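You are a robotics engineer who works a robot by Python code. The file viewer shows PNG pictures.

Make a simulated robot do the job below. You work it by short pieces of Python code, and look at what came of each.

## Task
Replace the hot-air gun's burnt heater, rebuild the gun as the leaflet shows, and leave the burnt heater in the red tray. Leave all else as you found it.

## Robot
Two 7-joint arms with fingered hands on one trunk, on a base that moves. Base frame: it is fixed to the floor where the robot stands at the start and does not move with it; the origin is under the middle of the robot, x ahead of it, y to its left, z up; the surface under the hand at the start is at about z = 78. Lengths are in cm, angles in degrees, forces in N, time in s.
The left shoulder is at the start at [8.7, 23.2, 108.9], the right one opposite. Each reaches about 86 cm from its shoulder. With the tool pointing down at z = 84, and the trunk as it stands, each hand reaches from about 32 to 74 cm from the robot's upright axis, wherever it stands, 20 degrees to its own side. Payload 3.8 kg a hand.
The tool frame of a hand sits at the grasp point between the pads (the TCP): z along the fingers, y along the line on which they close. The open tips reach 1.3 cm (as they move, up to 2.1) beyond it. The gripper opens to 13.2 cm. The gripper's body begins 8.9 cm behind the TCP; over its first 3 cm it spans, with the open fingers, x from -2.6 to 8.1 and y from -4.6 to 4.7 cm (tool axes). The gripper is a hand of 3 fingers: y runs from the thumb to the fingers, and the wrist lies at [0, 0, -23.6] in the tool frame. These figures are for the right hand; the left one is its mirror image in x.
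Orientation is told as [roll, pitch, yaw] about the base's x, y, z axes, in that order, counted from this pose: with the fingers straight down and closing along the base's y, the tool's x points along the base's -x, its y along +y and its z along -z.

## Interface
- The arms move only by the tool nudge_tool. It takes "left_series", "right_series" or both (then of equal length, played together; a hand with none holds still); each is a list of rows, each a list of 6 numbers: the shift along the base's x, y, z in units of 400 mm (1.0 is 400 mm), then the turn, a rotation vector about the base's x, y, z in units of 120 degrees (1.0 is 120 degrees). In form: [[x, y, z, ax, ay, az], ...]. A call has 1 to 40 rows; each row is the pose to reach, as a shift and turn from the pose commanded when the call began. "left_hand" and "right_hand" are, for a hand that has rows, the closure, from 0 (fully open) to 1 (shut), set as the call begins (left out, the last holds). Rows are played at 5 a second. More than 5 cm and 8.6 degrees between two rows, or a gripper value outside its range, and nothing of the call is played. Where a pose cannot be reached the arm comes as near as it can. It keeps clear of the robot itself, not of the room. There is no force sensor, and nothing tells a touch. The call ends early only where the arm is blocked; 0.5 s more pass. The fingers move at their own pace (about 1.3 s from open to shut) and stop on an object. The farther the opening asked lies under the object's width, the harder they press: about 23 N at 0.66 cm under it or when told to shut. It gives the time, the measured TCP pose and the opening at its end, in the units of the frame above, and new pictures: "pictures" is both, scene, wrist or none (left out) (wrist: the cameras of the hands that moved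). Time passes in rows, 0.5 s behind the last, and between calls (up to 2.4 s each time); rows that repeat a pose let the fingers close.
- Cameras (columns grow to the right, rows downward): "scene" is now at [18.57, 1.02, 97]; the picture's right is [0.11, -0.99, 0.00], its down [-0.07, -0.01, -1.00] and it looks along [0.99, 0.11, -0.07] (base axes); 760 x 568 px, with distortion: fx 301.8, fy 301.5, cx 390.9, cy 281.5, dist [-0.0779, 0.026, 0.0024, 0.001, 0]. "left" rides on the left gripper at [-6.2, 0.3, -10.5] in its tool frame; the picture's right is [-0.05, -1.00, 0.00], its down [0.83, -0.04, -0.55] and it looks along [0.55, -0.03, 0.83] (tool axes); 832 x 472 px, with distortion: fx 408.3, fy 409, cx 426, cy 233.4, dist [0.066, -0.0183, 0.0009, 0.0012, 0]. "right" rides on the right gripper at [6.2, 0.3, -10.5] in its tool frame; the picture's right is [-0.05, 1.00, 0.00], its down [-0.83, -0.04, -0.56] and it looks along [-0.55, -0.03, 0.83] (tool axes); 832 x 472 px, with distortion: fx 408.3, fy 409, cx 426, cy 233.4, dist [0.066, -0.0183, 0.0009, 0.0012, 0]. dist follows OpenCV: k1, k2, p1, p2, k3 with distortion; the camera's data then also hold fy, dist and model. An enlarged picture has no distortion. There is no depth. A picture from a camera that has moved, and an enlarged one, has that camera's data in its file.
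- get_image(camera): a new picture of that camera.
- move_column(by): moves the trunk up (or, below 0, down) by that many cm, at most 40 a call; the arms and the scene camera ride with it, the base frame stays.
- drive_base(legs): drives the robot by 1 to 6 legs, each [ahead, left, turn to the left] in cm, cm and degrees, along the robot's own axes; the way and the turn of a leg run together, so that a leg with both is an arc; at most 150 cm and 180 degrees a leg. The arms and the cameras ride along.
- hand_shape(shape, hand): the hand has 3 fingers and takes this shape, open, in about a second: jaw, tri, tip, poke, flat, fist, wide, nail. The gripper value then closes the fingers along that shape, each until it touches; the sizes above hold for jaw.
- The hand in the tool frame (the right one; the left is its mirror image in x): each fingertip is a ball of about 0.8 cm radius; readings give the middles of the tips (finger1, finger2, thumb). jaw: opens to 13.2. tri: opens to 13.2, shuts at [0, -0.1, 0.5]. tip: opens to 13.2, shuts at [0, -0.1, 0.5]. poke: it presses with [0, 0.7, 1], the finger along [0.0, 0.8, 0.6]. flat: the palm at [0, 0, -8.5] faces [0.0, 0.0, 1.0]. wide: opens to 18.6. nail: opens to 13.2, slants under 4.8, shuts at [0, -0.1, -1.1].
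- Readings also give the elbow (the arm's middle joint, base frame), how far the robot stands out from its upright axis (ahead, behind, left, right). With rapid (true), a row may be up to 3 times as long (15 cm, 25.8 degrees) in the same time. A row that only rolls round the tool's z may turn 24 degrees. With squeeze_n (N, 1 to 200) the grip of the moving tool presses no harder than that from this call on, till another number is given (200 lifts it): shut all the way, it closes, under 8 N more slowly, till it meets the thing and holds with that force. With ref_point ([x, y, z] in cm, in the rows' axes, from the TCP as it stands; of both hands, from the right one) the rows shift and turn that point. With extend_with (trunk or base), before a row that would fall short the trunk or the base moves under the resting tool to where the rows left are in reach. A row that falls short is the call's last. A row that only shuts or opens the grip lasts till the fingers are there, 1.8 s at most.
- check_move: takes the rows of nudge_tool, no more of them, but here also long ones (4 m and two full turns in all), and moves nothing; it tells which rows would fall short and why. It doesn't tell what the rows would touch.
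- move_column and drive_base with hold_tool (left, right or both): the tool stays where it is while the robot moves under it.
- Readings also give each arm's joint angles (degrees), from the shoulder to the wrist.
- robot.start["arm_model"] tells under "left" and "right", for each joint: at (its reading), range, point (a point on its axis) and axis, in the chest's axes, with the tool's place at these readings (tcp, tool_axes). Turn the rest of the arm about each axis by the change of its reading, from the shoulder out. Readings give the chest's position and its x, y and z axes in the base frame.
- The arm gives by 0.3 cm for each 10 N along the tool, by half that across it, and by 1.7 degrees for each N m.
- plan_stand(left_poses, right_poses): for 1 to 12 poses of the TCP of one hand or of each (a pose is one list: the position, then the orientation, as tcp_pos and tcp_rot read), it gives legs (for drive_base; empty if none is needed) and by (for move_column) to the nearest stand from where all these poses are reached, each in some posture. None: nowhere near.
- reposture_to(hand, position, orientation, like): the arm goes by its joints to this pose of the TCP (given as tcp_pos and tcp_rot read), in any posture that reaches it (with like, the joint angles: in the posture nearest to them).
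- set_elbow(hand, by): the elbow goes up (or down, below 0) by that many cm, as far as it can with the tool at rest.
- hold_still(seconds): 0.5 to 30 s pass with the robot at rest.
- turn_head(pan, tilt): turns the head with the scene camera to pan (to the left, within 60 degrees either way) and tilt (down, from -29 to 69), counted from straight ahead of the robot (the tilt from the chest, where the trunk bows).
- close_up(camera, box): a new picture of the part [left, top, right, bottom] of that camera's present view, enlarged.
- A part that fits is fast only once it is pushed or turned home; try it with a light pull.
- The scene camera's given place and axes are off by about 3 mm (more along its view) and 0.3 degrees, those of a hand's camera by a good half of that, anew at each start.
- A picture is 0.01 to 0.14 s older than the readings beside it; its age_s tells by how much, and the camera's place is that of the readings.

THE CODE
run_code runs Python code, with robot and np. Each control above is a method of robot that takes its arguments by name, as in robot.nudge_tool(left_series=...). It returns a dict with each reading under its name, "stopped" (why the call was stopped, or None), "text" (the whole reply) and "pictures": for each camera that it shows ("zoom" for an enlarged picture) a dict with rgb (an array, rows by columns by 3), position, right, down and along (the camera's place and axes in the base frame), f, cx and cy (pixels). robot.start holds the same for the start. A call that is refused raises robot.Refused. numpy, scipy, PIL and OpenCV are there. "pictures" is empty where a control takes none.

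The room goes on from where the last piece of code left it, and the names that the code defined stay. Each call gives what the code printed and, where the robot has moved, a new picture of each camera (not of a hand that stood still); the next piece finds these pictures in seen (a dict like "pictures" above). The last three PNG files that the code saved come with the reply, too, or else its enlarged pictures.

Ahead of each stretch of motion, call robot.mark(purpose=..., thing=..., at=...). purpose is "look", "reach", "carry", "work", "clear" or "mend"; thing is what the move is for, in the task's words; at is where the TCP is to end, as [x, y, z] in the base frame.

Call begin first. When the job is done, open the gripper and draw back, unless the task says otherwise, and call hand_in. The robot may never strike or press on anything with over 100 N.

Request:
begin()

```text
The code runs in /workdir/runs/start0.
clock: 0.0
left_tcp_pos: [45.53, 39.61, 108.97]
left_tcp_rot: [0.1, 0.1, 0.0]
left_opening: 13.21
left_shape: jaw
left_fingertips: [[-1.23, 7.38, 0.53], [1.15, 7.37, 0.49], [-0.02, -7.5, 0.36]]
left_joint angles: [137.2, 7.9, 81.4, 93.8, -109.5, -115.2, 10.3]
left_elbow: [38.13, 13.98, 118.82]
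right_tcp_pos: [42.96, -9.38, 116.07]
right_tcp_rot: [0.0, 0.0, 0.0]
right_opening: 13.18
right_shape: jaw
right_fingertips: [[1.22, 7.33, 0.43], [-1.16, 7.46, 0.54], [0.05, -7.55, 0.4]]
right_joint angles: [142.2, 56.4, -64.2, 90.0, 121.7, -115.2, -14.0]
right_elbow: [34.21, -34.52, 125.91]
trunk travel left (down, up): [-37.5, 10.7]
robot x, y, heading: [0.09, -0.39, -0.0]
stands out: [54.2, 28.0, 47.9, 41.4]
chest position: [4.15, -0.03, 107.48]
chest axes: [[0.8929, 0.0, -0.4503], [0.0, 1.0, 0.0], [0.4503, 0.0, 0.8929]]
head pan, tilt: [6.4, 3.9]
at 0 s; pictures: scene, right, left
```

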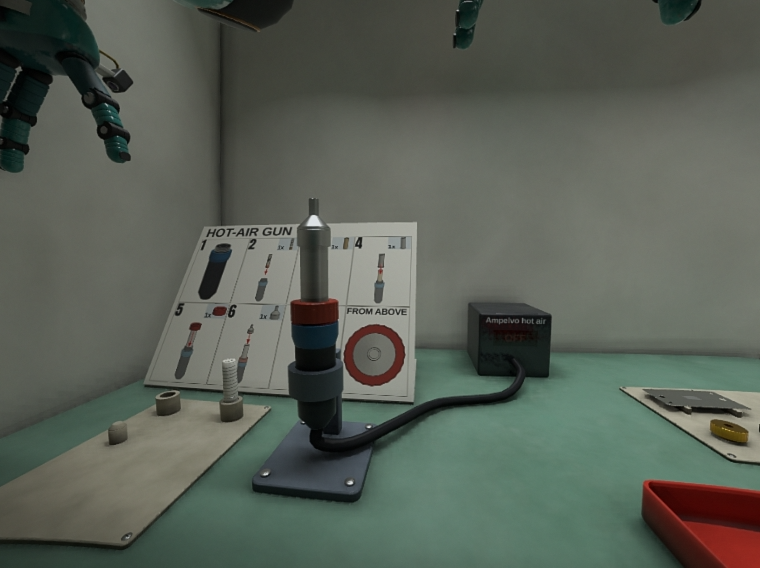

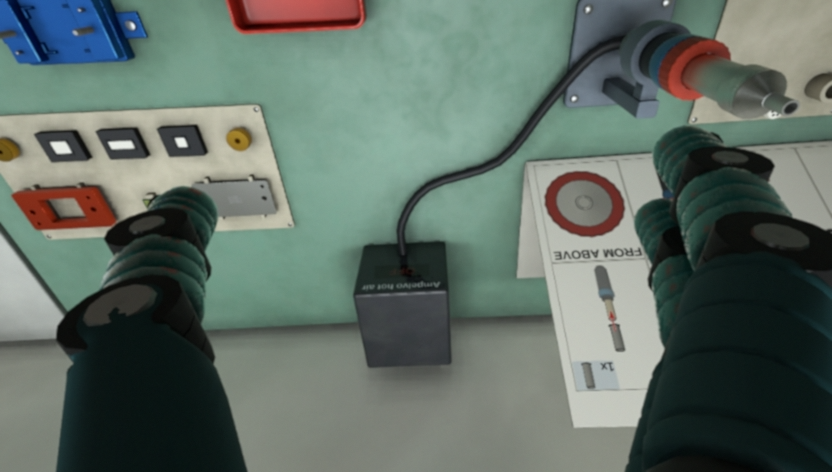

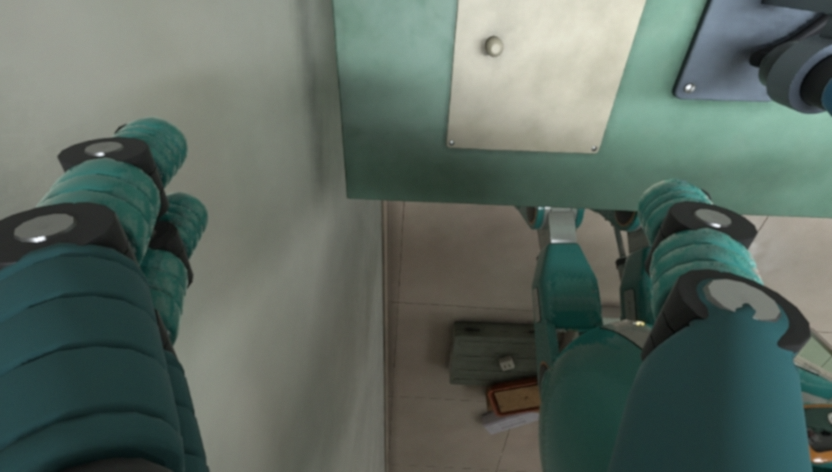

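```python
from PIL import Image
import json
def sv(p,name):
    Image.fromarray(p['rgb']).save(name)
z=robot.close_up(camera='scene',box=[140,210,430,410])
sv(z['pictures']['zoom'],'a.png')
z=robot.close_up(camera='scene',box=[250,185,380,345])
sv(z['pictures']['zoom'],'b.png')
z=robot.close_up(camera='scene',box=[90,340,270,460])
sv(z['pictures']['zoom'],'c.png')
print(z['text'])
print(robot.start.keys())
print(robot.start['arm_model'])
for k,v in robot.start['pictures'].items():
    print(k,{a:b for a,b in v.items() if a!='rgb'})
```

```text
3.86 times; it has an f, cx and cy of its own
dict_keys(['stopped', 'text', 'clock', 'left_tcp_pos', 'left_tcp_rot', 'left_opening', 'left_shape', 'left_fingertips', 'left_joint angles', 'left_elbow', 'right_tcp_pos', 'right_tcp_rot', 'right_opening', 'right_shape', 'right_fingertips', 'right_joint angles', 'right_elbow', 'trunk travel left (down, up)', 'robot x, y, heading', 'stands out', 'chest position', 'chest axes', 'head pan, tilt', 'pictures', 'arm_model'])
{'left': {'at': [137.17, 7.93, 81.41, 93.79, -109.54, -115.17, 10.34], 'range': [[-66.0, 170.0], [-23.0, 147.0], [-147.0, 147.0], [2.0, 144.0], [-164.0, 164.0], [-115.0, 115.0], [-172.0, 172.0]], 'point': [[2.0, 17.39, 0.0], [3.39, 23.25, 3.38], [9.88, 19.69, 9.61], [25.02, 13.96, 25.61], [26.56, 21.52, 31.92], [25.63, 39.54, 41.09], [28.1, 39.54, 36.18]], 'axis': [[0.0, -0.9553, -0.2955], [-0.7334, -0.2009, 0.6495], [-0.671, 0.3677, -0.6439], [-0.7415, -0.3343, 0.5818], [0.0457, -0.8902, -0.4533], [0.8789, -0.1798, 0.4418], [-0.4492, -0.0003, 0.8934]], 'slides': [False, False, False, False, False, False, False], 'tcp': [36.25, 39.54, 19.98], 'tool_axes': [[-0.8934, 0.0004, -0.4492], [0.0002, 1.0, 0.0004], [0.4492, 0.0003, -0.8934]]}, 'right': {'at': [142.22, 56.41, -64.16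, 90.02, 121.69, -115.17, -14.0], 'range': [[-66.0, 170.0], [-23.0, 147.0], [-147.0, 147.0], [2.0, 144.0], [-164.0, 164.0], [-115.0, 115.0], [-172.0, 172.0]], 'point': [[2.0, -17.39, 0.0], [3.25, -23.21, 3.49], [7.84, -27.31, 10.95], [18.57, -34.26, 29.79], [20.01, -27.15, 36.63], [20.09, -9.38, 46.31], [22.57, -9.38, 41.4]], 'axis': [[0.0, -0.9553, 0.2955], [0.7903, -0.1811, -0.5853], [0.4746, -0.4232, 0.7718], [-0.8802, -0.224, 0.4185], [0.004, 0.8781, 0.4785], [0.8662, -0.2422, 0.4371], [0.4505, 0.0002, -0.8928]], 'slides': [False, False, False, False, False, False, False], 'tcp': [30.74, -9.37, 25.21], 'tool_axes': [[-0.8928, 0.0003, -0.4505], [0.0002, 1.0, 0.0003], [0.4505, 0.0002, -0.8928]]}}
scene {'position': array([18.57,  1.02, 97.  ]), 'right': array([ 0.1119, -0.9937,  0.    ]), 'down': array([-0.0678, -0.0076, -0.9977]), 'along': array([ 0.9914,  0.1117, -0.0682]), 'f': 301.8, 'cx': 390.9, 'cy': 281.5, 'fy': 301.5, 'dist': array([-0.0779,  0.026 ,  0.0024,  0.001 ,  0.    ]), 'model': 'radial', 'age_s': 0.094}
right {'position': array([ 36.87,  -9.17, 126.66]), 'right': array([0.0528, 0.9986, 0.0018]), 'down': array([ 0.8307, -0.0448,  0.5549]), 'along': array([ 0.5542, -0.0279, -0.8319]), 'f': 408.3, 'cx': 426.0, 'cy': 233.4, 'fy': 409.0, 'dist': array([ 0.066 , -0.0183,  0.0009,  0.0012,  0.    ]), 'model': 'radial', 'age_s': 0.07}
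left {'position': array([ 51.79,  39.83, 119.51]), 'right': array([ 5.110e-02, -9.987e-01, -5.000e-04]), 'down': array([-0.8289, -0.0427,  0.5577]), 'along': array([-0.557 , -0.0281, -0.8301]), 'f': 408.3, 'cx': 426.0, 'cy': 233.4, 'fy': 409.0, 'dist': array([ 0.066 , -0.0183,  0.0009,  0.0012,  0.    ]), 'model': 'radial', 'age_s': 0.072}
at 0 s; pictures: a.png, b.png, c.png
```

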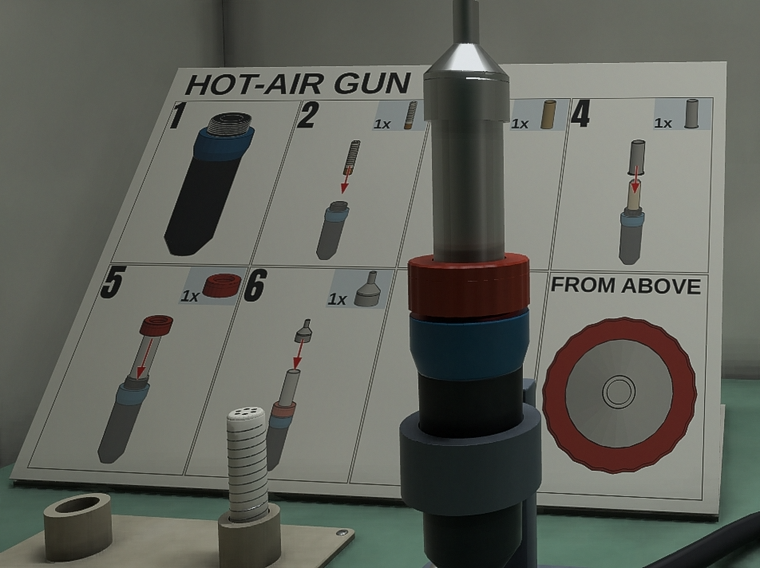

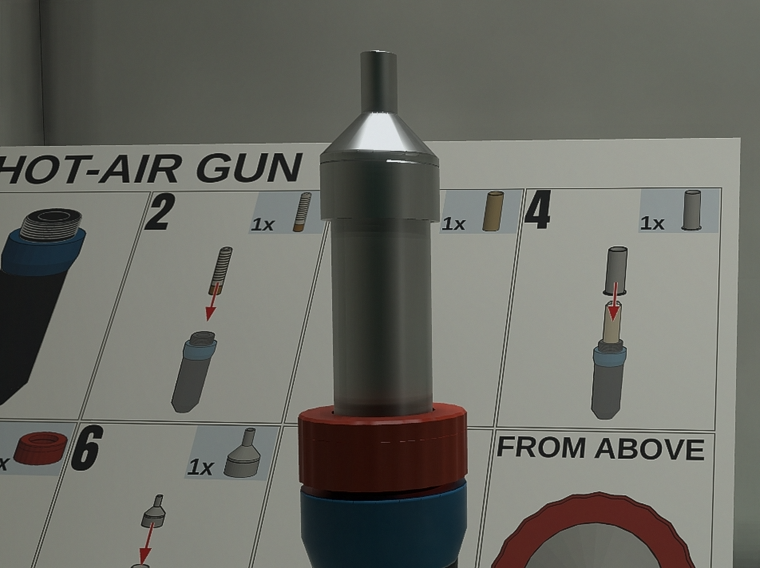

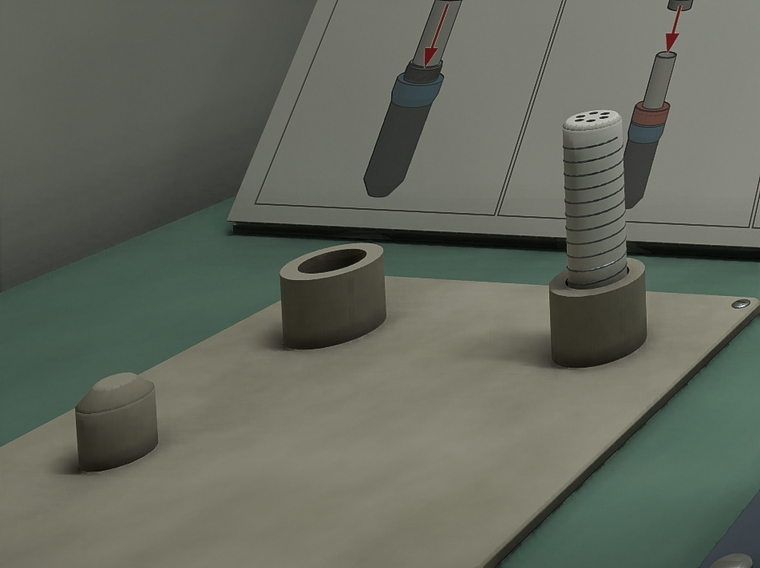

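```python
z=robot.close_up(camera='scene',box=[190,230,300,310])
sv(z['pictures']['zoom'],'a.png')
z=robot.close_up(camera='scene',box=[460,290,570,390])
sv(z['pictures']['zoom'],'b.png')
z=robot.close_up(camera='right',box=[520,0,832,200])
sv(z['pictures']['zoom'],'c.png')
```

```text
at 0 s; pictures: a.png, b.png, c.png
```

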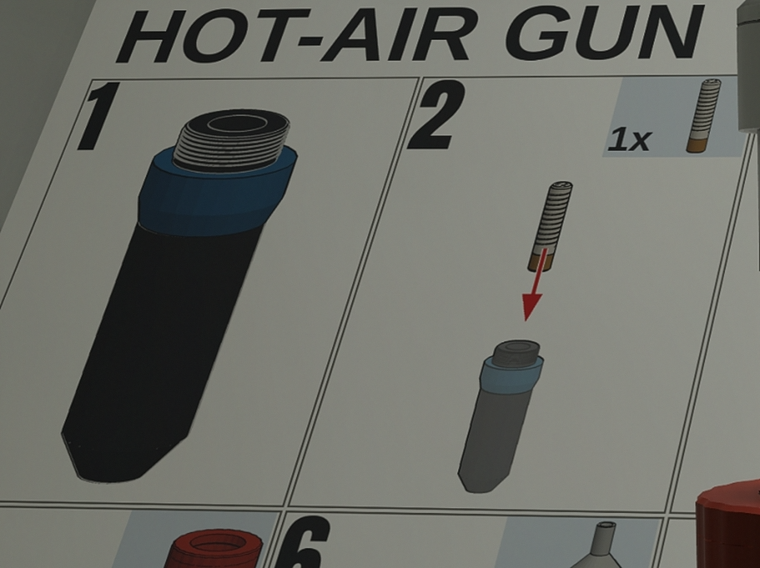

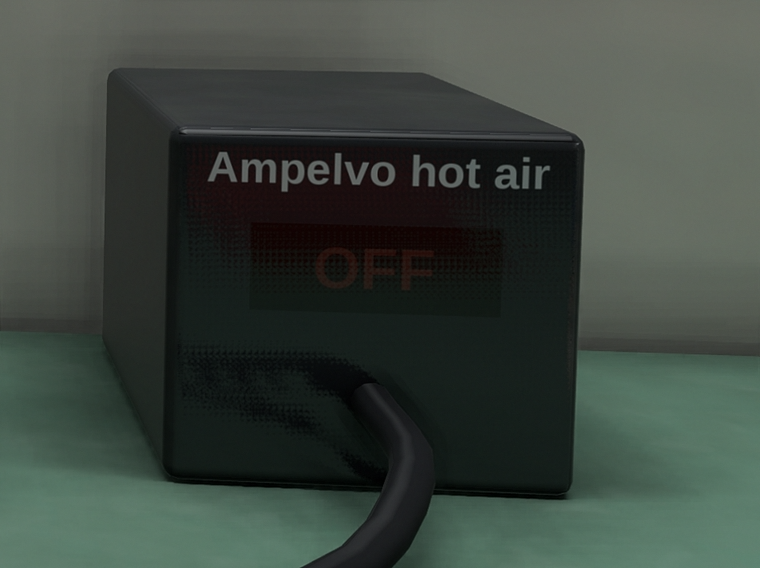

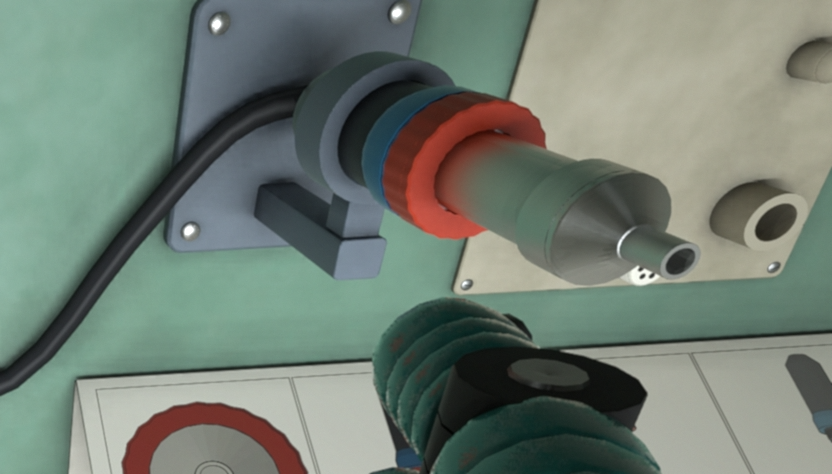

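```python
z=robot.close_up(camera='scene',box=[240,290,420,510])
sv(z['pictures']['zoom'],'a.png')
z=robot.close_up(camera='right',box=[500,130,832,440])
sv(z['pictures']['zoom'],'b.png')
z=robot.close_up(camera='scene',box=[160,295,300,395])
sv(z['pictures']['zoom'],'c.png')
```

```text
at 0 s; pictures: a.png, b.png, c.png
```

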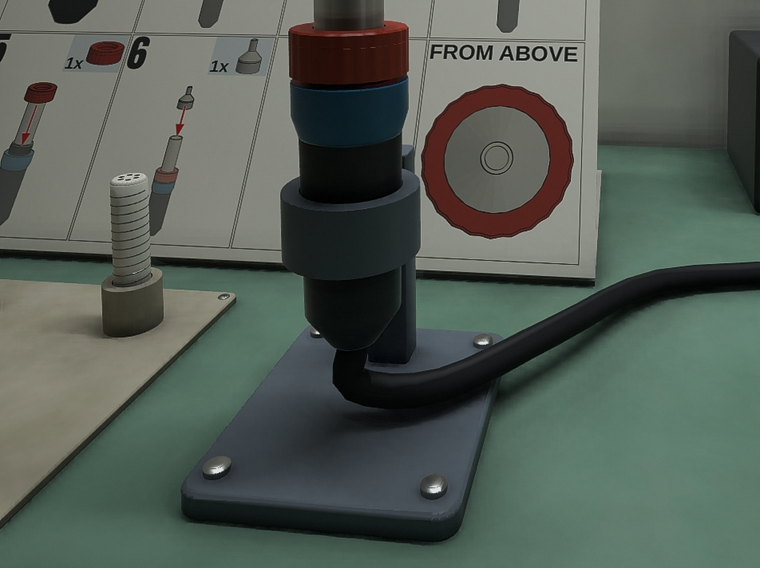

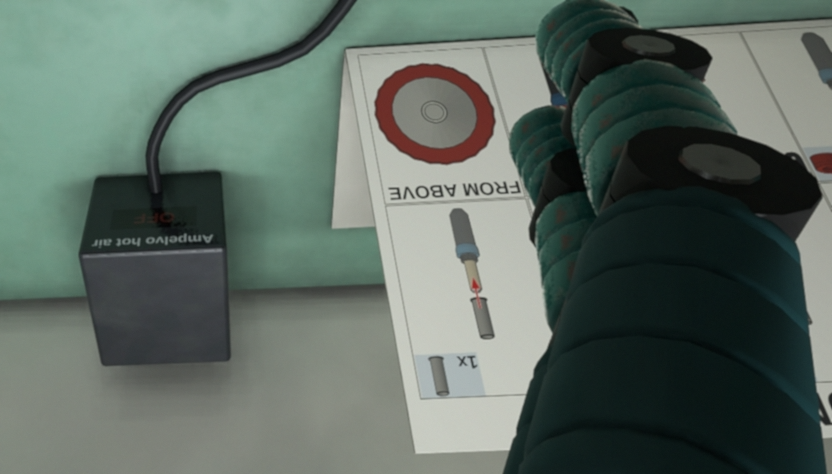

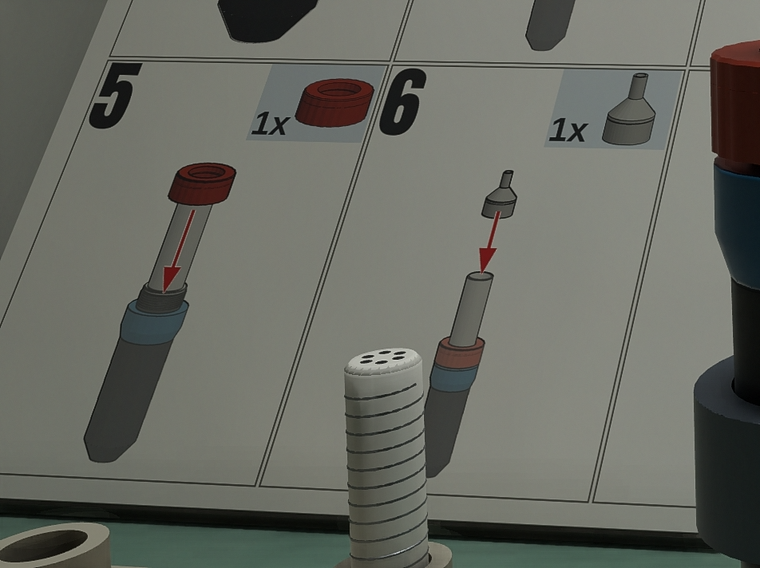

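```python
import cv2
from scipy.spatial.transform import Rotation as Rot
from scipy.optimize import least_squares
def Kd(p):
    K=np.array([[p['f'],0,p['cx']],[0,p.get('fy',p['f']),p['cy']],[0,0,1.]])
    d=np.array(p.get('dist',np.zeros(5)),float) if p.get('dist') is not None else np.zeros(5)
    return K,d
def Rm(p): return np.array([p['right'],p['down'],p['along']],float)
def ray(p,u,v):
    K,d=Kd(p)
    xy=cv2.undistortPointsIter(np.array([[[u,v]]],float),K,d,None,None,(cv2.TERM_CRITERIA_COUNT|cv2.TERM_CRITERIA_EPS,50,1e-9))[0,0]
    r=Rm(p).T@np.array([xy[0],xy[1],1.]); return np.array(p['position'],float),r/np.linalg.norm(r)
def proj(p,P):
    K,d=Kd(p); P=np.atleast_2d(np.array(P,float))
    c=(P-np.array(p['position']))@Rm(p).T
    uv,_=cv2.projectPoints(c,np.zeros(3),np.zeros(3),K,d); return uv[:,0,:]
def onz(p,u,v,z):
    o,r=ray(p,u,v); return o+r*(z-o[2])/r[2]
def tri(*obs):
    A=np.zeros((3,3));b=np.zeros(3);rs=[]
    for p,u,v in obs:
        o,r=ray(p,u,v);M=np.eye(3)-np.outer(r,r);A+=M;b+=M@o;rs.append((o,M))
    X=np.linalg.solve(A,b); return X,[round(float(np.linalg.norm(M@(X-o))),2) for o,M in rs]
def zoom(cam,box,name=None):
    p=robot.close_up(camera=cam,box=[int(b) for b in box])['pictures']['zoom']
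    if name: sv(p,name)
    return p
np.set_printoptions(precision=2,suppress=True)
S0=robot.start['pictures']['scene'];R0=robot.start['pictures']['right'];L0=robot.start['pictures']['left']
zs=zoom('scene',[250,185,380,345]); zr=zoom('right',[520,0,832,200]); zc=zoom('scene',[90,340,270,460]); zb=zoom('scene',[240,290,420,510])
print({a:b for a,b in zs.items() if a!='rgb'})
print('tip',tri((zs,379,52),(zr,680,260)))
print('cup empty',tri((zc,331,260),(zr,776,221)))
print('heater top',tri((zc,592,118),(zr,645,270)))
print('peg top',tri((zc,116,381),(L0,494,46)))
print('screw',tri((zc,741,303),(zr,467,285)))
print('stand screw FL',tri((zb,217,466),(L0,690,88)))
print('stand screw FR',tri((zb,434,485),(zr,219,23)))
print('stand screw FL',tri((zb,217,466),(zr,398,12)))
print('stand screw BR',tri((zb,483,341),(zr,191,231)))
print('board screw FR',tri((S0,127,537),(L0,594,149)))
zl=zoom('left',[400,0,832,220],'a.png')
zt=zoom('right',[0,0,420,260],'b.png')
```

```text
{'position': array([18.57,  1.02, 97.  ]), 'right': array([ 0.11, -0.99,  0.  ]), 'down': array([-0.07, -0.01, -1.  ]), 'along': array([ 0.99,  0.11, -0.07]), 'f': 1045.6, 'cx': 649.6, 'cy': 344.4, 'age_s': 0.094}
tip (array([ 45.38,  11.1 , 102.72]), [0.06, 0.06])
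cup empty (array([51.96, 34.35, 79.61]), [0.07, 0.07])
heater top (array([52.19, 25.13, 84.59]), [0.12, 0.12])
peg top (array([45.14, 33.67, 79.64]), [0.32, 0.32])
screw (array([55.2 , 22.19, 77.23]), [0.0, 0.0])
stand screw FL (array([42.  , 14.56, 78.52]), [0.41, 0.41])
stand screw FR (array([42.48,  7.37, 77.79]), [0.03, 0.03])
stand screw FL (array([42.46, 15.21, 77.8 ]), [0.06, 0.06])
stand screw BR (array([51.51,  7.4 , 77.82]), [0.08, 0.08])
board screw FR (array([35.33, 21.3 , 77.86]), [0.33, 0.33])
at 0 s; pictures: a.png, b.png
```

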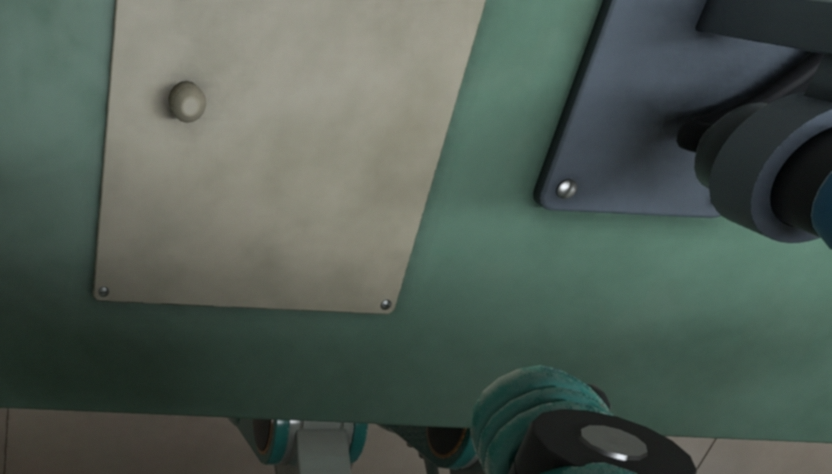

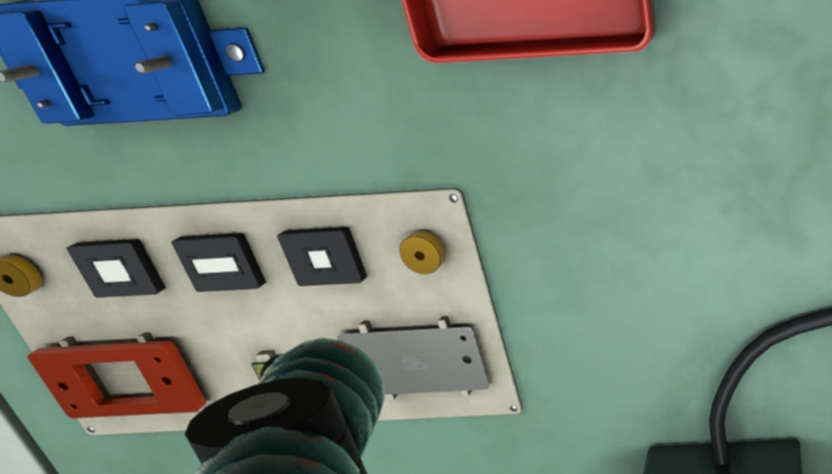

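```python
print('wall/floor',onz(L0,384,230,0),onz(L0,385,450,0),onz(L0,388,300,0))
print('table corner',onz(L0,346,197,77),onz(L0,334,2,77),onz(L0,825,216,77))
print('board',onz(L0,448,148,77.2),onz(L0,601,153,77.2),onz(S0,270,406,77.2), onz(zr,785,277,77.2))
print('tray',tri((S0,645,482),(R0,362,26)),onz(R0,235,30,80),onz(R0,362,26,80))
print('leaflet',onz(S0,145,386,77),onz(S0,414,402,77),tri((S0,417,222),(R0,573,428)))
def prof(p,ul,ur,v,ax):
    # silhouette rays left/right at row v -> radius, centre offset, height
    out=[]
    for u in (ul,ur):
        o,r=ray(p,u,v); h=r[:2]/np.linalg.norm(r[:2]); n=np.array([-h[1],h[0]])
        t=((ax-o[:2])@h)/np.linalg.norm(r[:2]); out.append((-(ax-o[:2])@n,o[2]+t*r[2]))
    return 'dia %.2f off %.2f z %.2f'%(out[0][0]-out[1][0],(out[0][0]+out[1][0])/2,(out[0][1]+out[1][1])/2)
G=np.array([45.38,11.1])
for nm,a in dict(tip=(361,397,52),cone_top=(361,397,114),cone_bot=(321,440,160),noz_bot=(321,440,219),tube=(332,432,300),ringtop=(299,467,414),ringbot=(301,467,482),blue=(302,467,492)).items(): print(nm,prof(zs,*a,G))
print('heater',prof(zc,563,622,125,np.array([52.19,25.13])),prof(zc,567,627,270,np.array([52.19,25.13])),prof(zc,550,646,277,np.array([52.19,25.13])),prof(zc,552,647,350,np.array([52.19,25.13])))
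print('cup',prof(zc,280,384,262,np.array([51.96,34.35])),prof(zc,298,366,261,np.array([51.96,34.35])))
print('peg',prof(zc,77,157,420,np.array([45.5,34.0])))
a=zoom('scene',[270,190,360,258],'a.png'); b=zoom('scene',[265,285,365,360],'b.png'); c=zoom('scene',[95,380,195,455],'c.png')
```

```text
wall/floor [-27.73  50.56   0.  ] [-168.01   50.58    0.  ] [-60.76  49.16   0.  ]
table corner [27.94 48.09 77.  ] [47.76 47.91 77.  ] [28.14 -7.9  77.  ]
board [34.73 36.57 77.2 ] [34.9  19.92 77.2 ] [55.71 21.92 77.2 ] [55.66 38.28 77.2 ]
tray (array([ 42.24, -16.18,  79.76]), [0.3, 0.3]) [ 42.21 -28.76  80.  ] [ 42.38 -15.9   80.  ]
leaflet [59.15 45.76 77.  ] [59.9   2.38 77.  ] (array([ 74.45,   2.59, 104.18]), [0.1, 0.1])
tip dia 0.91 off 0.05 z 102.75
cone_top dia 0.91 off 0.08 z 101.15
cone_bot dia 3.03 off 0.04 z 99.95
noz_bot dia 3.04 off 0.07 z 98.42
tube dia 2.57 off 0.07 z 96.28
ringtop dia 4.34 off 0.07 z 93.26
ringbot dia 4.30 off 0.07 z 91.43
blue dia 4.28 off 0.07 z 91.16
heater dia 1.63 off 0.09 z 84.43 dia 1.67 off 0.12 z 79.72 dia 2.67 off 0.08 z 79.49 dia 2.65 off 0.12 z 77.09
cup dia 2.65 off 0.01 z 79.58 dia 1.73 off 0.02 z 79.61
peg dia 1.53 off 0.41 z 78.38
at 0 s; pictures: a.png, b.png, c.png
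```

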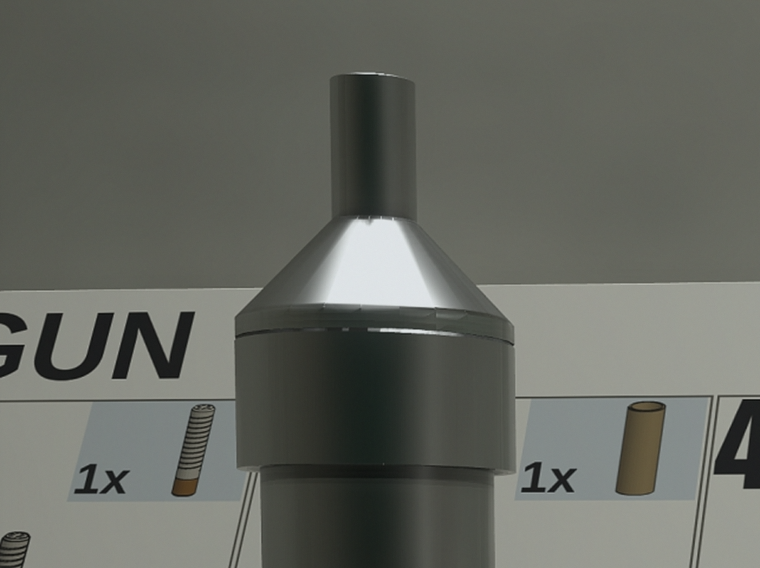

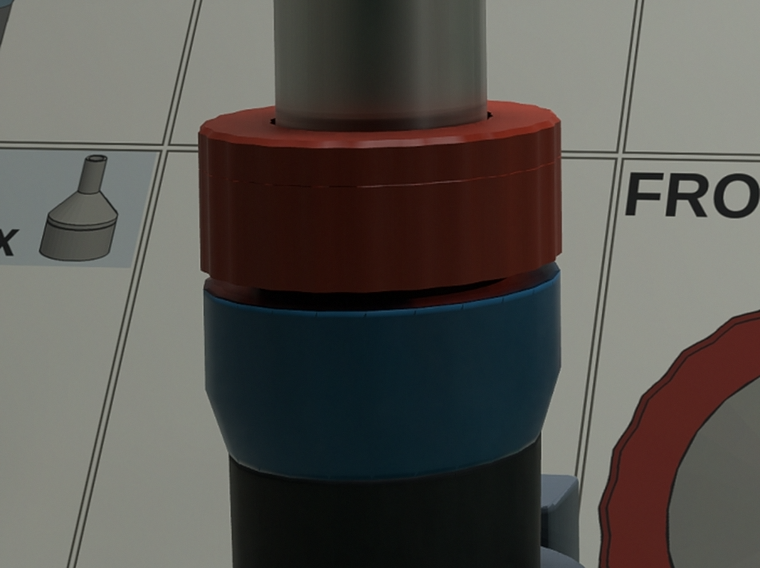

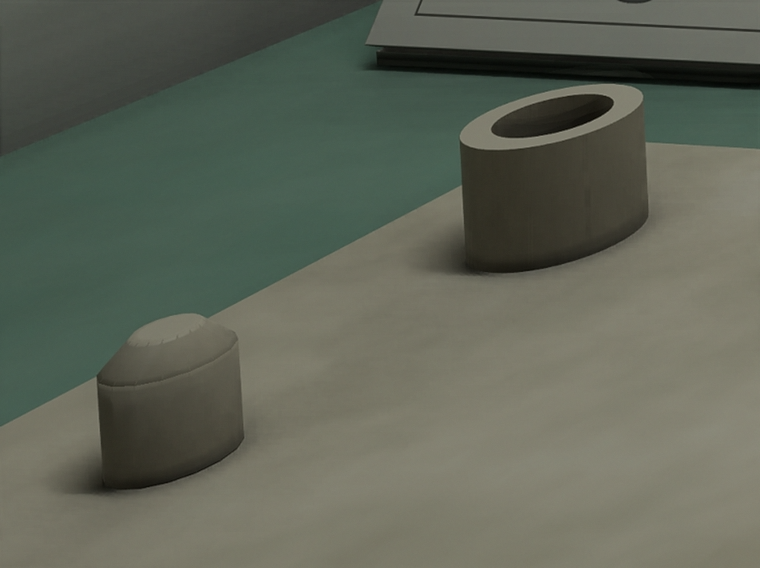

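```python
AM=robot.start['arm_model']; last=robot.start
D0=np.diag([-1.,1,-1])
def Rtool(rpy): return Rot.from_euler('xyz',rpy,degrees=True).as_matrix()@D0
def fk(h,q,rd=None):
    rd=rd or last; m=AM[h]; R=np.eye(3); t=np.zeros(3); pts=[]
    for i in range(7):
        p=np.array(m['point'][i]); a=np.array(m['axis'][i]); a=a/np.linalg.norm(a)
        pts.append(R@p+t)
        Ri=Rot.from_rotvec(a*np.radians(q[i]-m['at'][i])).as_matrix()
        t=R@(p-Ri@p)+t; R=R@Ri
    C=np.array(rd['chest axes']).T; c=np.array(rd['chest position'])
    return C@(R@np.array(m['tcp'])+t)+c, C@R@np.array(m['tool_axes']).T, [C@p+c for p in pts]
for h in ('left','right'):
    p,R,pts=fk(h,last[h+'_joint angles']); print(p,R,np.array(pts))
def rows_to(h,pos,yaw=0):
    return [list((np.array(pos)-np.array(last[h+'_tcp_pos']))/40)+[0,0,yaw/120]]
for h,pos in [('left',[45.4,11.1,109]),('left',[45.4,11.1,92]),('right',[45.4,11.1,109]),('right',[45.4,11.1,92]),('left',[52.2,25.1,84]),('left',[45.3,34.3,84]),('right',[52.2,25.1,84]),('right',[37,-22,82])]:
    r=robot.check_move(**{h+'_series':rows_to(h,pos)}); print(h,pos,r['text'])
print(r.keys())
```

```text
[ 45.53  39.47 109.02] [[-1.  0. -0.]
 [ 0.  1. -0.]
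 [ 0. -0. -1.]] [[  5.94  17.36 106.58]
 [  8.7   23.22 108.97]
 [ 17.3   19.65 111.62]
 [ 38.01  13.91 119.09]
 [ 42.23  21.47 124.04]
 [ 45.53  39.48 132.65]
 [ 45.53  39.48 127.15]]
[ 42.96  -9.42 116.12] [[-1.  0. -0.]
 [ 0.  1. -0.]
 [ 0. -0. -1.]] [[  5.94 -17.42 106.58]
 [  8.62 -23.24 109.13]
 [ 16.08 -27.34 113.72]
 [ 34.15 -34.29 125.71]
 [ 38.53 -27.18 131.16]
 [ 42.97  -9.4  139.76]
 [ 42.97  -9.41 134.25]]
left [45.4, 11.1, 109] left hand would fall short: row 1 (row 1: joint 1, 2 at its end (1 is at the shoulder); short by 2.3 cm and 0.0 degrees; another posture of the arm reaches the last pose; with extend_with the robot looks for a place from which the rows are in reach)
left fingertips at the last pose, as now bent (base frame): [[46.5, 18.4, 108.5], [44.1, 18.4, 108.5], [45.3, 3.5, 108.6]]
left [45.4, 11.1, 92] left hand would fall short: row 1 (row 1: joint 1, 2 at its end (1 is at the shoulder); short by 4.6 cm and 0.0 degrees; another posture of the arm reaches the last pose; with extend_with the robot looks for a place from which the rows are in reach)
left fingertips at the last pose, as now bent (base frame): [[46.5, 18.4, 91.5], [44.1, 18.4, 91.5], [45.3, 3.5, 91.6]]
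right [45.4, 11.1, 109] right hand would fall short: row 1 (row 1: the arm would meet the other arm; short by 7.3 cm and 0.0 degrees; the last pose is in reach with the trunk moved by 5.0 cm; with extend_with the robot looks for a place from which the rows are in reach)
right fingertips at the last pose, as now bent (base frame): [[44.1, 18.5, 108.5], [46.5, 18.5, 108.5], [45.3, 3.6, 108.6]]
right [45.4, 11.1, 92] right hand would fall short: row 1 (row 1: the arm would meet the other arm; short by 4.1 cm and 0.0 degrees; the last pose is in reach with the trunk moved by 5.0 cm; with extend_with the robot looks for a place from which the rows are in reach)
right fingertips at the last pose, as now bent (base frame): [[44.1, 18.5, 91.5], [46.5, 18.5, 91.5], [45.3, 3.6, 91.6]]
left [52.2, 25.1, 84] every row is in reach
left fingertips at the last pose, as now bent (base frame): [[53.3, 32.4, 83.5], [50.9, 32.4, 83.5], [52.1, 17.5, 83.6]]
left [45.3, 34.3, 84] every row is in reach
left fingertips at the last pose, as now bent (base frame): [[46.4, 41.6, 83.5], [44.0, 41.6, 83.5], [45.2, 26.7, 83.6]]
right [52.2, 25.1, 84] right hand would fall short: row 1 (row 1: the arm is stretched; short by 4.2 cm and 0.0 degrees; no clear posture reaches the last pose from here; it does with the base 7.1 cm ahead and 7.1 to the left; it does with the tool turned by [30.0, 0.0, 0.0] degrees about the base axes; with extend_with the robot looks for a place from which the rows are in reach)
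right fingertips at the last pose, as now bent (base frame): [[50.9, 32.5, 83.5], [53.3, 32.5, 83.5], [52.1, 17.6, 83.6]]
right [37, -22, 82] every row is in reach
right fingertips at the last pose, as now bent (base frame): [[35.7, -14.6, 81.5], [38.1, -14.6, 81.5], [36.9, -29.5, 81.6]]
dict_keys(['stopped', 'text', 'every row is in reach', 'right fingertips at the last pose, as now bent (base frame)', 'pictures'])
at 0 s; pictures: scene
```

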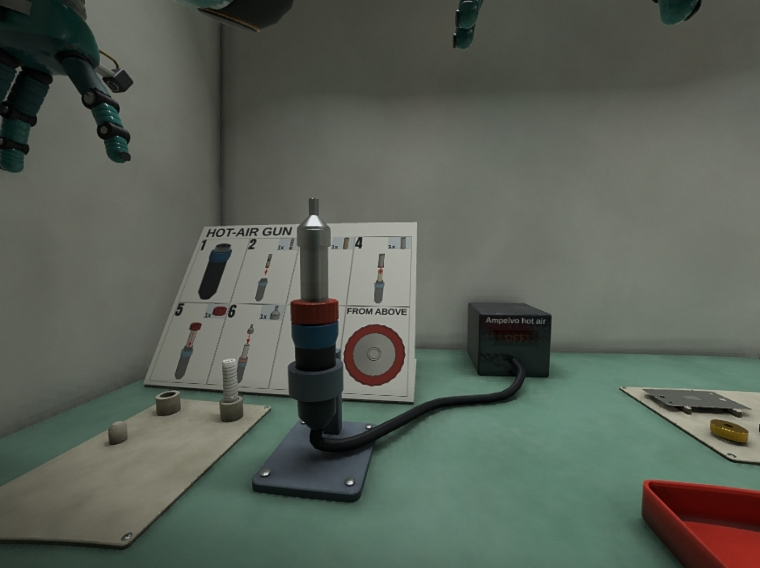

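```python
def ik_all(h,pos,rpy=(0,0,0),n=60,rd=None,seed=0,R=None):
    rng=np.random.default_rng(seed); lo,hi=np.array(AM[h]['range']).T; Rt=Rtool(rpy) if R is None else R; out=[]
    def f(q):
        p,R,_=fk(h,q,rd); return np.r_[p-pos,Rot.from_matrix(R@Rt.T).as_rotvec()*30]
    for i in range(n):
        s=least_squares(f,lo+(hi-lo)*rng.uniform(.1,.9,7),bounds=(lo,hi),max_nfev=40)
        if s.cost<1e-3: out.append((s.x,fk(h,s.x,rd)[2][3],np.min(np.r_[s.x-lo,hi-s.x])))
    return out
import time
t=time.time()
for h,pos in [('left',[45.4,11.1,108]),('left',[45.4,11.1,92.5]),('left',[45.3,34.3,83]),('left',[52.2,25.1,84])]:
    o=ik_all(h,np.array(pos),n=40); o.sort(key=lambda s:s[1][1]); print(h,pos,len(o))
    for q,e,m in o: print('  ',np.round(q),np.round(e),round(m))
print(time.time()-t)
```

```text
left [45.4, 11.1, 108] 4
   [ 126.   58.  -56.   99.  112. -113.  167.] [ 36.  37. 119.] 2
   [ 127.   58.  -58.   99.  112. -112.  166.] [ 36.  37. 119.] 3
   [130.  60. -62.  99. -66. 109. -15.] [ 36.  37. 121.] 6
   [146.  63. -86.  99. -57.  97. -22.] [ 32.  37. 126.] 18
left [45.4, 11.1, 92.5] 16
   [ 163.   53. -133.  112.  130.  -55.  149.] [ 30.  32. 131.] 7
   [ 153.   59. -119.  112.  -59.   64.  -24.] [ 32.  35. 128.] 17
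   [  96.   50.  -42.  112.   90. -115.  170.] [ 38.  37. 104.] 0
   [  97.   51.  -43.  112.   91. -114.  170.] [ 38.  37. 104.] 1
   [ 97.  51. -43. 112. -89. 114. -10.] [ 38.  37. 104.] 1
   [ 141.   63. -103.  113.  -67.   74.  -18.] [ 34.  38. 123.] 29
   [ 99.  53. -47. 112. -88. 110. -10.] [ 38.  38. 106.] 5
   [ 101.   54.  -49.  112.   93. -109.  170.] [ 38.  38. 106.] 2
   [ 101.   54.  -49.  112.   94. -108.  170.] [ 38.  38. 107.] 2
   [101.  54. -49. 112. -86. 108. -10.] [ 38.  38. 107.] 7
   [ 101.   54.  -50.  112.   94. -108.  170.] [ 38.  38. 107.] 2
   [135.  63. -95. 113. -70.  78. -16.] [ 34.  38. 121.] 31
   [135.  63. -95. 113. -70.  78. -16.] [ 34.  38. 121.] 31
   [ 105.   57.  -55.  112.   96. -104.  170.] [ 37.  39. 109.] 2
   [121.  63. -77. 113. 104. -89. 167.] [ 36.  39. 116.] 5
   [112.  60. -65. 113. -80.  97. -11.] [ 37.  39. 112.] 18
left [45.3, 34.3, 83] 21
   [ 122.  -13.  106.  116.   94.   91. -168.] [ 36.   6. 106.] 4
   [132.  -9. 118. 115. -92. -80.  12.] [ 36.   6. 112.] 14
   [ 110.  -15.   91.  116.  100.  104. -166.] [ 35.   7. 100.] 6
   [ 107.  -15.   88.  116.  101.  106. -166.] [35.  7. 99.] 6
   [  98.  -13.   77.  116.  -73. -115.   17.] [35.  9. 95.] 0
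   [-14. 146.  14. 109. -50.  45. -64.] [ 24.  42. 126.] 1
   [-15. 144.  17. 109. -53.  46. -62.] [ 24.  43. 126.] 3
   [-15. 144.  17. 109. -53.  47. -62.] [ 24.  43. 126.] 3
   [-24. 135.  32. 108. -64.  56. -55.] [ 23.  47. 122.] 12
   [-26. 134.  35. 108. 114. -57. 126.] [ 23.  47. 122.] 13
   [-34. 131.  46. 107. -70.  62. -52.] [ 23.  48. 120.] 16
   [-62. 126.  79. 107. 100. -71. 130.] [ 22.  50. 116.] 4
   [  52.   67.   -8.  114.   76. -113.  132.] [23. 51. 96.] 2
   [104.  95. -85. 116.  96. -75. 134.] [ 22.  52. 114.] 28
   [  57.   79.  -22.  114.   84. -100.  134.] [ 22.  53. 102.] 15
   [ 57.  80. -22. 114.  85. -99. 134.] [ 22.  53. 102.] 16
   [ 58.  80. -23. 114. -95.  99. -46.] [ 22.  53. 102.] 16
   [ 58.  81. -23. 114. -95.  99. -46.] [ 22.  53. 102.] 16
   [ 59.  82. -25. 114. -94.  97. -46.] [ 22.  53. 103.] 18
   [ 63.  85. -31. 114.  88. -93. 135.] [ 22.  53. 105.] 22
   [ 65.  87. -35. 114. -91.  91. -45.] [ 22.  53. 106.] 24
left [52.2, 25.1, 84] 19
   [132. -18. 115. 102. -92. -85.  34.] [ 33.   2. 110.] 5
   [ 141.  -13.  129.  102.   81.   75. -145.] [ 33.   3. 115.] 10
   [ 111.  -22.   86.  103.  -78. -105.   36.] [ 33.   3. 101.] 1
   [ 110.  -22.   84.  103.  103.  106. -144.] [ 33.   3. 100.] 1
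   [ 107.  -21.   80.  103.  105.  109. -143.] [33.  4. 99.] 2
   [ 105.  -21.   77.  103.  106.  111. -143.] [33.  4. 98.] 2
   [-48. 147.  66.  92. 112. -67. 133.] [ 30.  42. 118.] 0
   [-59. 145.  81.  92. -76.  74. -45.] [ 30.  43. 115.] 2
   [  73.   56.  -26.  101.   71. -114.  138.] [32. 44. 96.] 1
   [  76.   60.  -31.  101.   75. -110.  139.] [32. 45. 98.] 5
   [  76.   61.  -33.  102.   76. -109.  139.] [32. 45. 99.] 6
   [  77.   61.  -33.  102.   77. -108.  140.] [32. 45. 99.] 7
   [115.  76. -90. 103. -81.  77. -39.] [ 32.  46. 114.] 38
   [113.  76. -88. 103. -82.  78. -39.] [ 32.  46. 113.] 37
   [107.  75. -80. 103.  96. -82. 141.] [ 31.  46. 112.] 31
   [ 91.  71. -56. 102.  88. -93. 142.] [ 31.  47. 106.] 22
   [ 97.  73. -65. 102. -89.  88. -38.] [ 31.  47. 108.] 27
   [ 96.  73. -64. 102.  91. -89. 142.] [ 31.  47. 108.] 26
   [ 95.  73. -63. 102. -90.  90. -38.] [ 31.  47. 108.] 25
20.888983011245728
at 0 s; pictures: none, as the robot has not moved
```

```python
def ik_near(h,pos,R,q0,rd=None,w=0.02):
    lo,hi=np.array(AM[h]['range']).T; q0=np.clip(np.array(q0,float),lo+.01,hi-.01)
    def f(q):
        p,Rr,_=fk(h,q,rd); return np.r_[p-pos,Rot.from_matrix(Rr@R.T).as_rotvec()*30,w*(q-q0)*0.1]
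    s=least_squares(f,q0,bounds=(lo,hi),max_nfev=60); return s.x,np.linalg.norm(s.fun[:6])
def path(h,qa,qb,n=11):
    for s in np.linspace(0,1,n):
        q=np.array(qa)*(1-s)+np.array(qb)*s; p,R,pts=fk(h,q); print('  %.1f'%s,np.round(p),'z',np.round(R[:,2],1),'elb',np.round(pts[3]),'wr',np.round(pts[5]))
qa=last['left_joint angles']
for q0,yaw in (([135,65,-70,95,110,-105,0],180),([135,65,-70,95,-70,105,-20],0)):
    qb,e=ik_near('left',np.array([45.4,27,109]),Rtool([0,0,yaw]),q0); print(np.round(qb),e); path('left',qa,qb)
print(robot.plan_stand(right_poses=[[45.4,11.1,108,0,0,0],[45.4,11.1,92,0,0,0],[52.2,25.1,83,0,0,0],[45.3,34.3,83,0,0,0],[37,-22,82,0,0,0]])['text'])
print(robot.plan_stand(right_poses=[[45.4,11.1,108,0,0,0],[45.4,11.1,92,0,0,0],[52.2,25.1,83,0,0,0],[37,-22,82,0,0,0]])['text'])
print(robot.plan_stand(left_poses=[[45.4,11.1,108,0,0,0],[45.4,11.1,92,0,0,0],[52.2,25.1,83,0,0,0],[45.3,34.3,83,0,0,0],[37,-22,82,0,0,0]])['text'])
```

```text
[ 129.   83.  -66.  101.  116. -112.  -36.] 0.00045894763668375706
  0.0 [ 46.  39. 109.] z [-0. -0. -1.] elb [ 38.  14. 119.] wr [ 46.  39. 133.]
  0.1 [ 49.  45. 118.] z [ 0.4  0.2 -0.9] elb [ 38.  18. 120.] wr [ 39.  41. 139.]
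  0.2 [ 50.  48. 129.] z [ 0.7  0.3 -0.6] elb [ 39.  21. 121.] wr [ 33.  40. 144.]
  0.3 [ 49.  48. 141.] z [ 0.9  0.4 -0.3] elb [ 38.  25. 122.] wr [ 29.  38. 148.]
  0.4 [ 48.  43. 149.] z [ 0.9  0.4 -0. ] elb [ 38.  29. 123.] wr [ 26.  34. 150.]
  0.5 [ 48.  35. 152.] z [1.  0.2 0.1] elb [ 37.  32. 123.] wr [ 26.  29. 151.]
  0.6 [ 51.  27. 149.] z [ 1.   0.1 -0. ] elb [ 35.  35. 123.] wr [ 27.  25. 150.]
  0.7 [ 54.  23. 141.] z [ 1.   0.  -0.3] elb [ 34.  38. 123.] wr [ 31.  22. 148.]
  0.8 [ 55.  22. 130.] z [ 0.8  0.  -0.6] elb [ 32.  41. 122.] wr [ 36.  21. 144.]
  0.9 [ 52.  24. 118.] z [ 0.5  0.  -0.9] elb [ 30.  44. 121.] wr [ 41.  23. 139.]
  1.0 [ 45.  27. 109.] z [-0. -0. -1.] elb [ 27.  47. 120.] wr [ 45.  27. 133.]
[131.  84. -68. 101. -64. 111. -37.] 0.00028084914693434377
  0.0 [ 46.  39. 109.] z [-0. -0. -1.] elb [ 38.  14. 119.] wr [ 46.  39. 133.]
  0.1 [ 42.  54. 120.] z [ 0.1  0.6 -0.8] elb [ 38.  18. 121.] wr [ 39.  41. 139.]
  0.2 [ 34.  62. 136.] z [ 0.   0.9 -0.3] elb [ 38.  21. 122.] wr [ 33.  40. 144.]
  0.3 [ 22.  60. 153.] z [-0.3  0.9  0.2] elb [ 38.  25. 123.] wr [ 28.  37. 148.]
  0.4 [ 14.  46. 167.] z [-0.5  0.5  0.7] elb [ 37.  29. 123.] wr [ 25.  33. 150.]
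  0.5 [ 14.  26. 172.] z [-0.5 -0.1  0.9] elb [ 36.  32. 123.] wr [ 25.  28. 151.]
  0.6 [ 22.   8. 167.] z [-0.2 -0.7  0.7] elb [ 35.  35. 123.] wr [ 27.  24. 150.]
  0.7 [ 35.  -1. 153.] z [ 0.2 -1.   0.2] elb [ 34.  38. 123.] wr [ 31.  22. 148.]
  0.8 [ 46.   1. 136.] z [ 0.4 -0.8 -0.3] elb [ 32.  41. 122.] wr [ 36.  21. 144.]
  0.9 [ 50.  13. 120.] z [ 0.4 -0.4 -0.8] elb [ 30.  44. 122.] wr [ 41.  23. 139.]
  1.0 [ 45.  27. 109.] z [-0.  0. -1.] elb [ 27.  47. 121.] wr [ 45.  27. 133.]
legs: [[7.5, 15.0, 0.0]]
by: 0.0
legs: [[7.5, 15.0, 0.0]]
by: 0.0
legs: [[0.0, -7.5, 0.0]]
by: 0.0
at 0 s; pictures: scene
```

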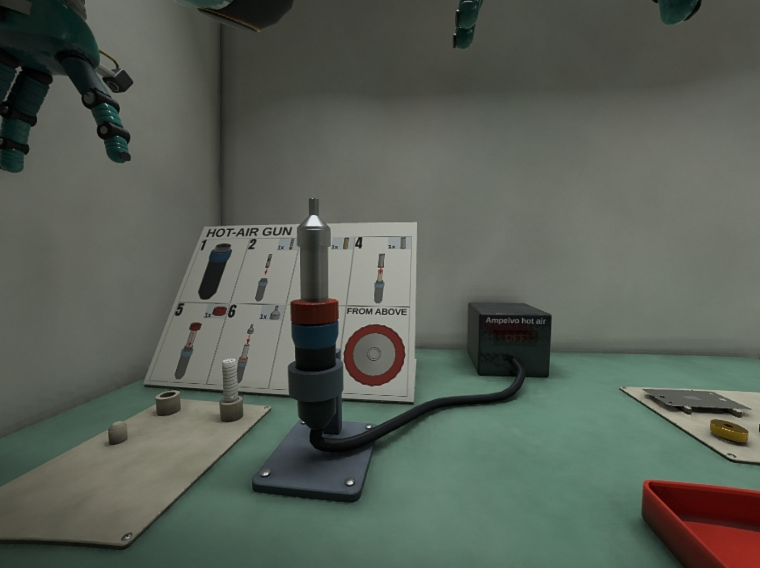

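```python
from scipy.spatial.transform import Slerp
def pose(h,rd=None):
    rd=rd or last; return np.array(rd[h+'_tcp_pos'],float),Rot.from_euler('xyz',rd[h+'_tcp_rot'],degrees=True)
def plan(p0,r0,wps,v=4.0,w=8.0,blend=2.0,ease=True):
    """wps: list of (pos, rpy or Rotation or None[, speed]) -> list of (pos, Rotation), one per row, corners rounded"""
    P=[np.array(p0,float)];Rs=[r0];V=[]
    for wp in wps:
        P.append(np.array(wp[0],float)); o=wp[1] if len(wp)>1 else None
        Rs.append(Rs[-1] if o is None else (o if isinstance(o,Rot) else Rot.from_euler('xyz',o,degrees=True)))
        V.append(wp[2] if len(wp)>2 else v)
    T=[0.]
    for i in range(len(V)):
        T.append(T[-1]+max(np.linalg.norm(P[i+1]-P[i])/V[i],np.degrees((Rs[i+1]*Rs[i].inv()).magnitude())/w,1e-3))
    T=np.array(T);P=np.array(P);sl=Slerp(T,Rot.concatenate(Rs))
    b=blend if ease else 1e-3
    n=max(1,int(np.ceil(T[-1]+b-1e-6)));out=[]
    for k in range(1,n+1):
        tc=k*(T[-1]+b)/n; ts=np.clip(np.linspace(tc-b,tc,15),0,T[-1])
        out.append((np.array([np.interp(ts,T,P[:,j]).mean() for j in range(3)]),sl(ts).mean()))
    return out
def torows(p0,r0,pl):
    return [[float(x) for x in np.r_[(p-p0)/40,(r*r0.inv()).as_rotvec(degrees=True)/120]] for p,r in pl]
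p0,r0=pose('left')
plL=plan(p0,r0,[([51,20,156],[0,-88,0])],v=4.4,w=8)
rowsL=torows(p0,r0,plL); print(len(rowsL))
print(robot.check_move(left_series=rowsL)['text'])
pr,rr=pose('right'); b=14
seq=[pr,[45.4,11.1-b,107],[45.4,11.1-b,92],[45.4,11.1-b,107],[45.3,34.3-b,92],[45.3,34.3-b,83],[45.3,34.3-b,92],[52.2,25.1-b,90],[52.2,25.1-b,83],[52.2,25.1-b,105],[45.4,11.1-b,107],[37,-22-b,82]]
rR=[list((np.array(s)-pr)/40)+[0,0,0] for s in seq]
print(robot.check_move(left_series=[rowsL[-1]]*len(rR),right_series=rR)['text'])
q=np.array(last['left_joint angles'])
for p,r in plL:
    q,e=ik_near('left',p,r.as_matrix()@D0,q); print(np.round(p),np.round(q),np.round(fk('left',q)[2][3]),round(e,2))
```

```text
14
every row is in reach
left fingertips at the last pose, as now bent (base frame): [[51.5, 27.3, 157.2], [51.4, 27.3, 154.8], [51.3, 12.4, 156.0]]
every row is in reach
left fingertips at the last pose, as now bent (base frame): [[51.5, 27.3, 157.2], [51.4, 27.3, 154.8], [51.3, 12.4, 156.0]]
right fingertips at the last pose, as now bent (base frame): [[35.7, -28.6, 81.5], [38.1, -28.6, 81.5], [36.9, -43.5, 81.6]]
[ 46.  39. 110.] [ 139.    8.   81.   94. -109. -115.   11.] [ 38.  14. 120.] 0.0
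[ 46.  38. 113.] [ 143.    7.   80.   95. -108. -115.   12.] [ 36.  13. 122.] 0.0
[ 46.  36. 117.] [ 148.    5.   79.   96. -106. -115.   15.] [ 35.  11. 124.] 0.0
[ 47.  35. 121.] [ 152.    4.   77.   96. -103. -115.   18.] [ 33.  10. 126.] 0.0
[ 47.  33. 125.] [ 156.    2.   76.   95. -100. -115.   22.] [ 31.   9. 128.] 0.0
[ 48.  31. 129.] [ 160.    1.   74.   95.  -95. -114.   26.] [ 30.   8. 129.] 0.0
[ 48.  30. 132.] [ 163.   -0.   73.   94.  -91. -112.   30.] [ 28.   7. 130.] 0.0
[ 49.  28. 136.] [ 165.   -2.   73.   92.  -87. -110.   34.] [ 27.   7. 131.] 0.0
[ 49.  27. 140.] [ 168.   -3.   72.   91.  -82. -106.   39.] [ 25.   6. 131.] 0.0
[ 50.  25. 144.] [ 169.   -4.   72.   89.  -77. -102.   43.] [ 24.   5. 132.] 0.0
[ 50.  23. 148.] [170.  -5.  70.  87. -72. -98.  47.] [ 24.   5. 132.] 0.0
[ 51.  22. 152.] [170.  -5.  68.  84. -67. -93.  50.] [ 24.   5. 131.] 0.0
[ 51.  20. 155.] [170.  -5.  68.  82. -64. -89.  53.] [ 24.   5. 131.] 0.0
[ 51.  20. 156.] [170.  -5.  67.  81. -63. -87.  54.] [ 24.   5. 131.] 0.0
at 0 s; pictures: scene
```

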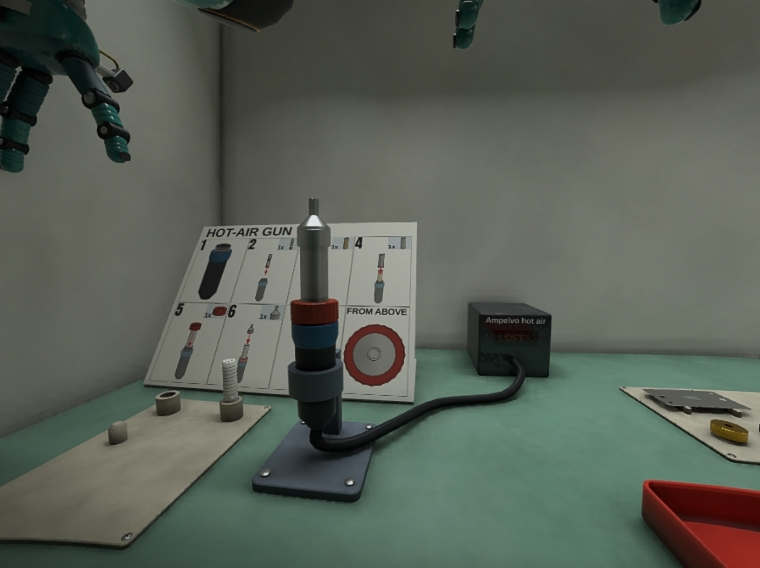

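```python
def show(r,h='right'):
    print('t',r['clock'],'stopped',r['stopped'],'| pos',r[h+'_tcp_pos'],'rot',r[h+'_tcp_rot'],'open',r[h+'_opening'],'\n tips',r[h+'_fingertips'],'\n q',r[h+'_joint angles'],'elbow',r[h+'_elbow'],'chest',r['chest position'],'base',r['robot x, y, heading'])
plL=plan(p0,r0,[([51,21.5,156],[0,-88,0])],v=4.4,w=8)
robot.mark(purpose='clear',thing='left arm, away from the hot-air gun and the wall',at=[51,21.5,156])
last=robot.nudge_tool(left_series=torows(p0,r0,plL))
print(last['text'])
```

```text
clock: 3.5
left_tcp_pos: [50.89, 21.43, 156.03]
left_tcp_rot: [2.0, -88.1, -2.2]
left_opening: 13.21
left_shape: jaw
left_fingertips: [[-1.23, 7.38, 0.53], [1.15, 7.37, 0.49], [-0.02, -7.5, 0.36]]
left_joint angles: [164.6, -0.7, 57.7, 81.1, -54.5, -93.5, 56.0]
left_elbow: [26.51, 6.78, 130.54]
right_tcp_pos: [42.98, -9.39, 116.07]
right_tcp_rot: [0.0, 0.0, 0.0]
right_opening: 13.18
right_shape: jaw
right_fingertips: [[1.22, 7.33, 0.43], [-1.16, 7.46, 0.54], [0.05, -7.55, 0.4]]
right_joint angles: [142.4, 56.4, -64.1, 89.9, 121.7, -115.3, -14.0]
right_elbow: [34.22, -34.31, 125.67]
left joints allow a turn about the tool's z of: [290.0, -120.0]
trunk travel left (down, up): [-37.5, 10.7]
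robot x, y, heading: [0.09, -0.39, -0.0]
stands out: [52.5, 28.0, 31.0, 41.4]
chest position: [4.07, 0.14, 107.34]
chest axes: [[0.8921, 0.0, -0.4518], [0.0, 1.0, 0.0], [0.4518, 0.0, 0.8921]]
head pan, tilt: [6.4, 3.9]
at 3 s; pictures: scene, left
```

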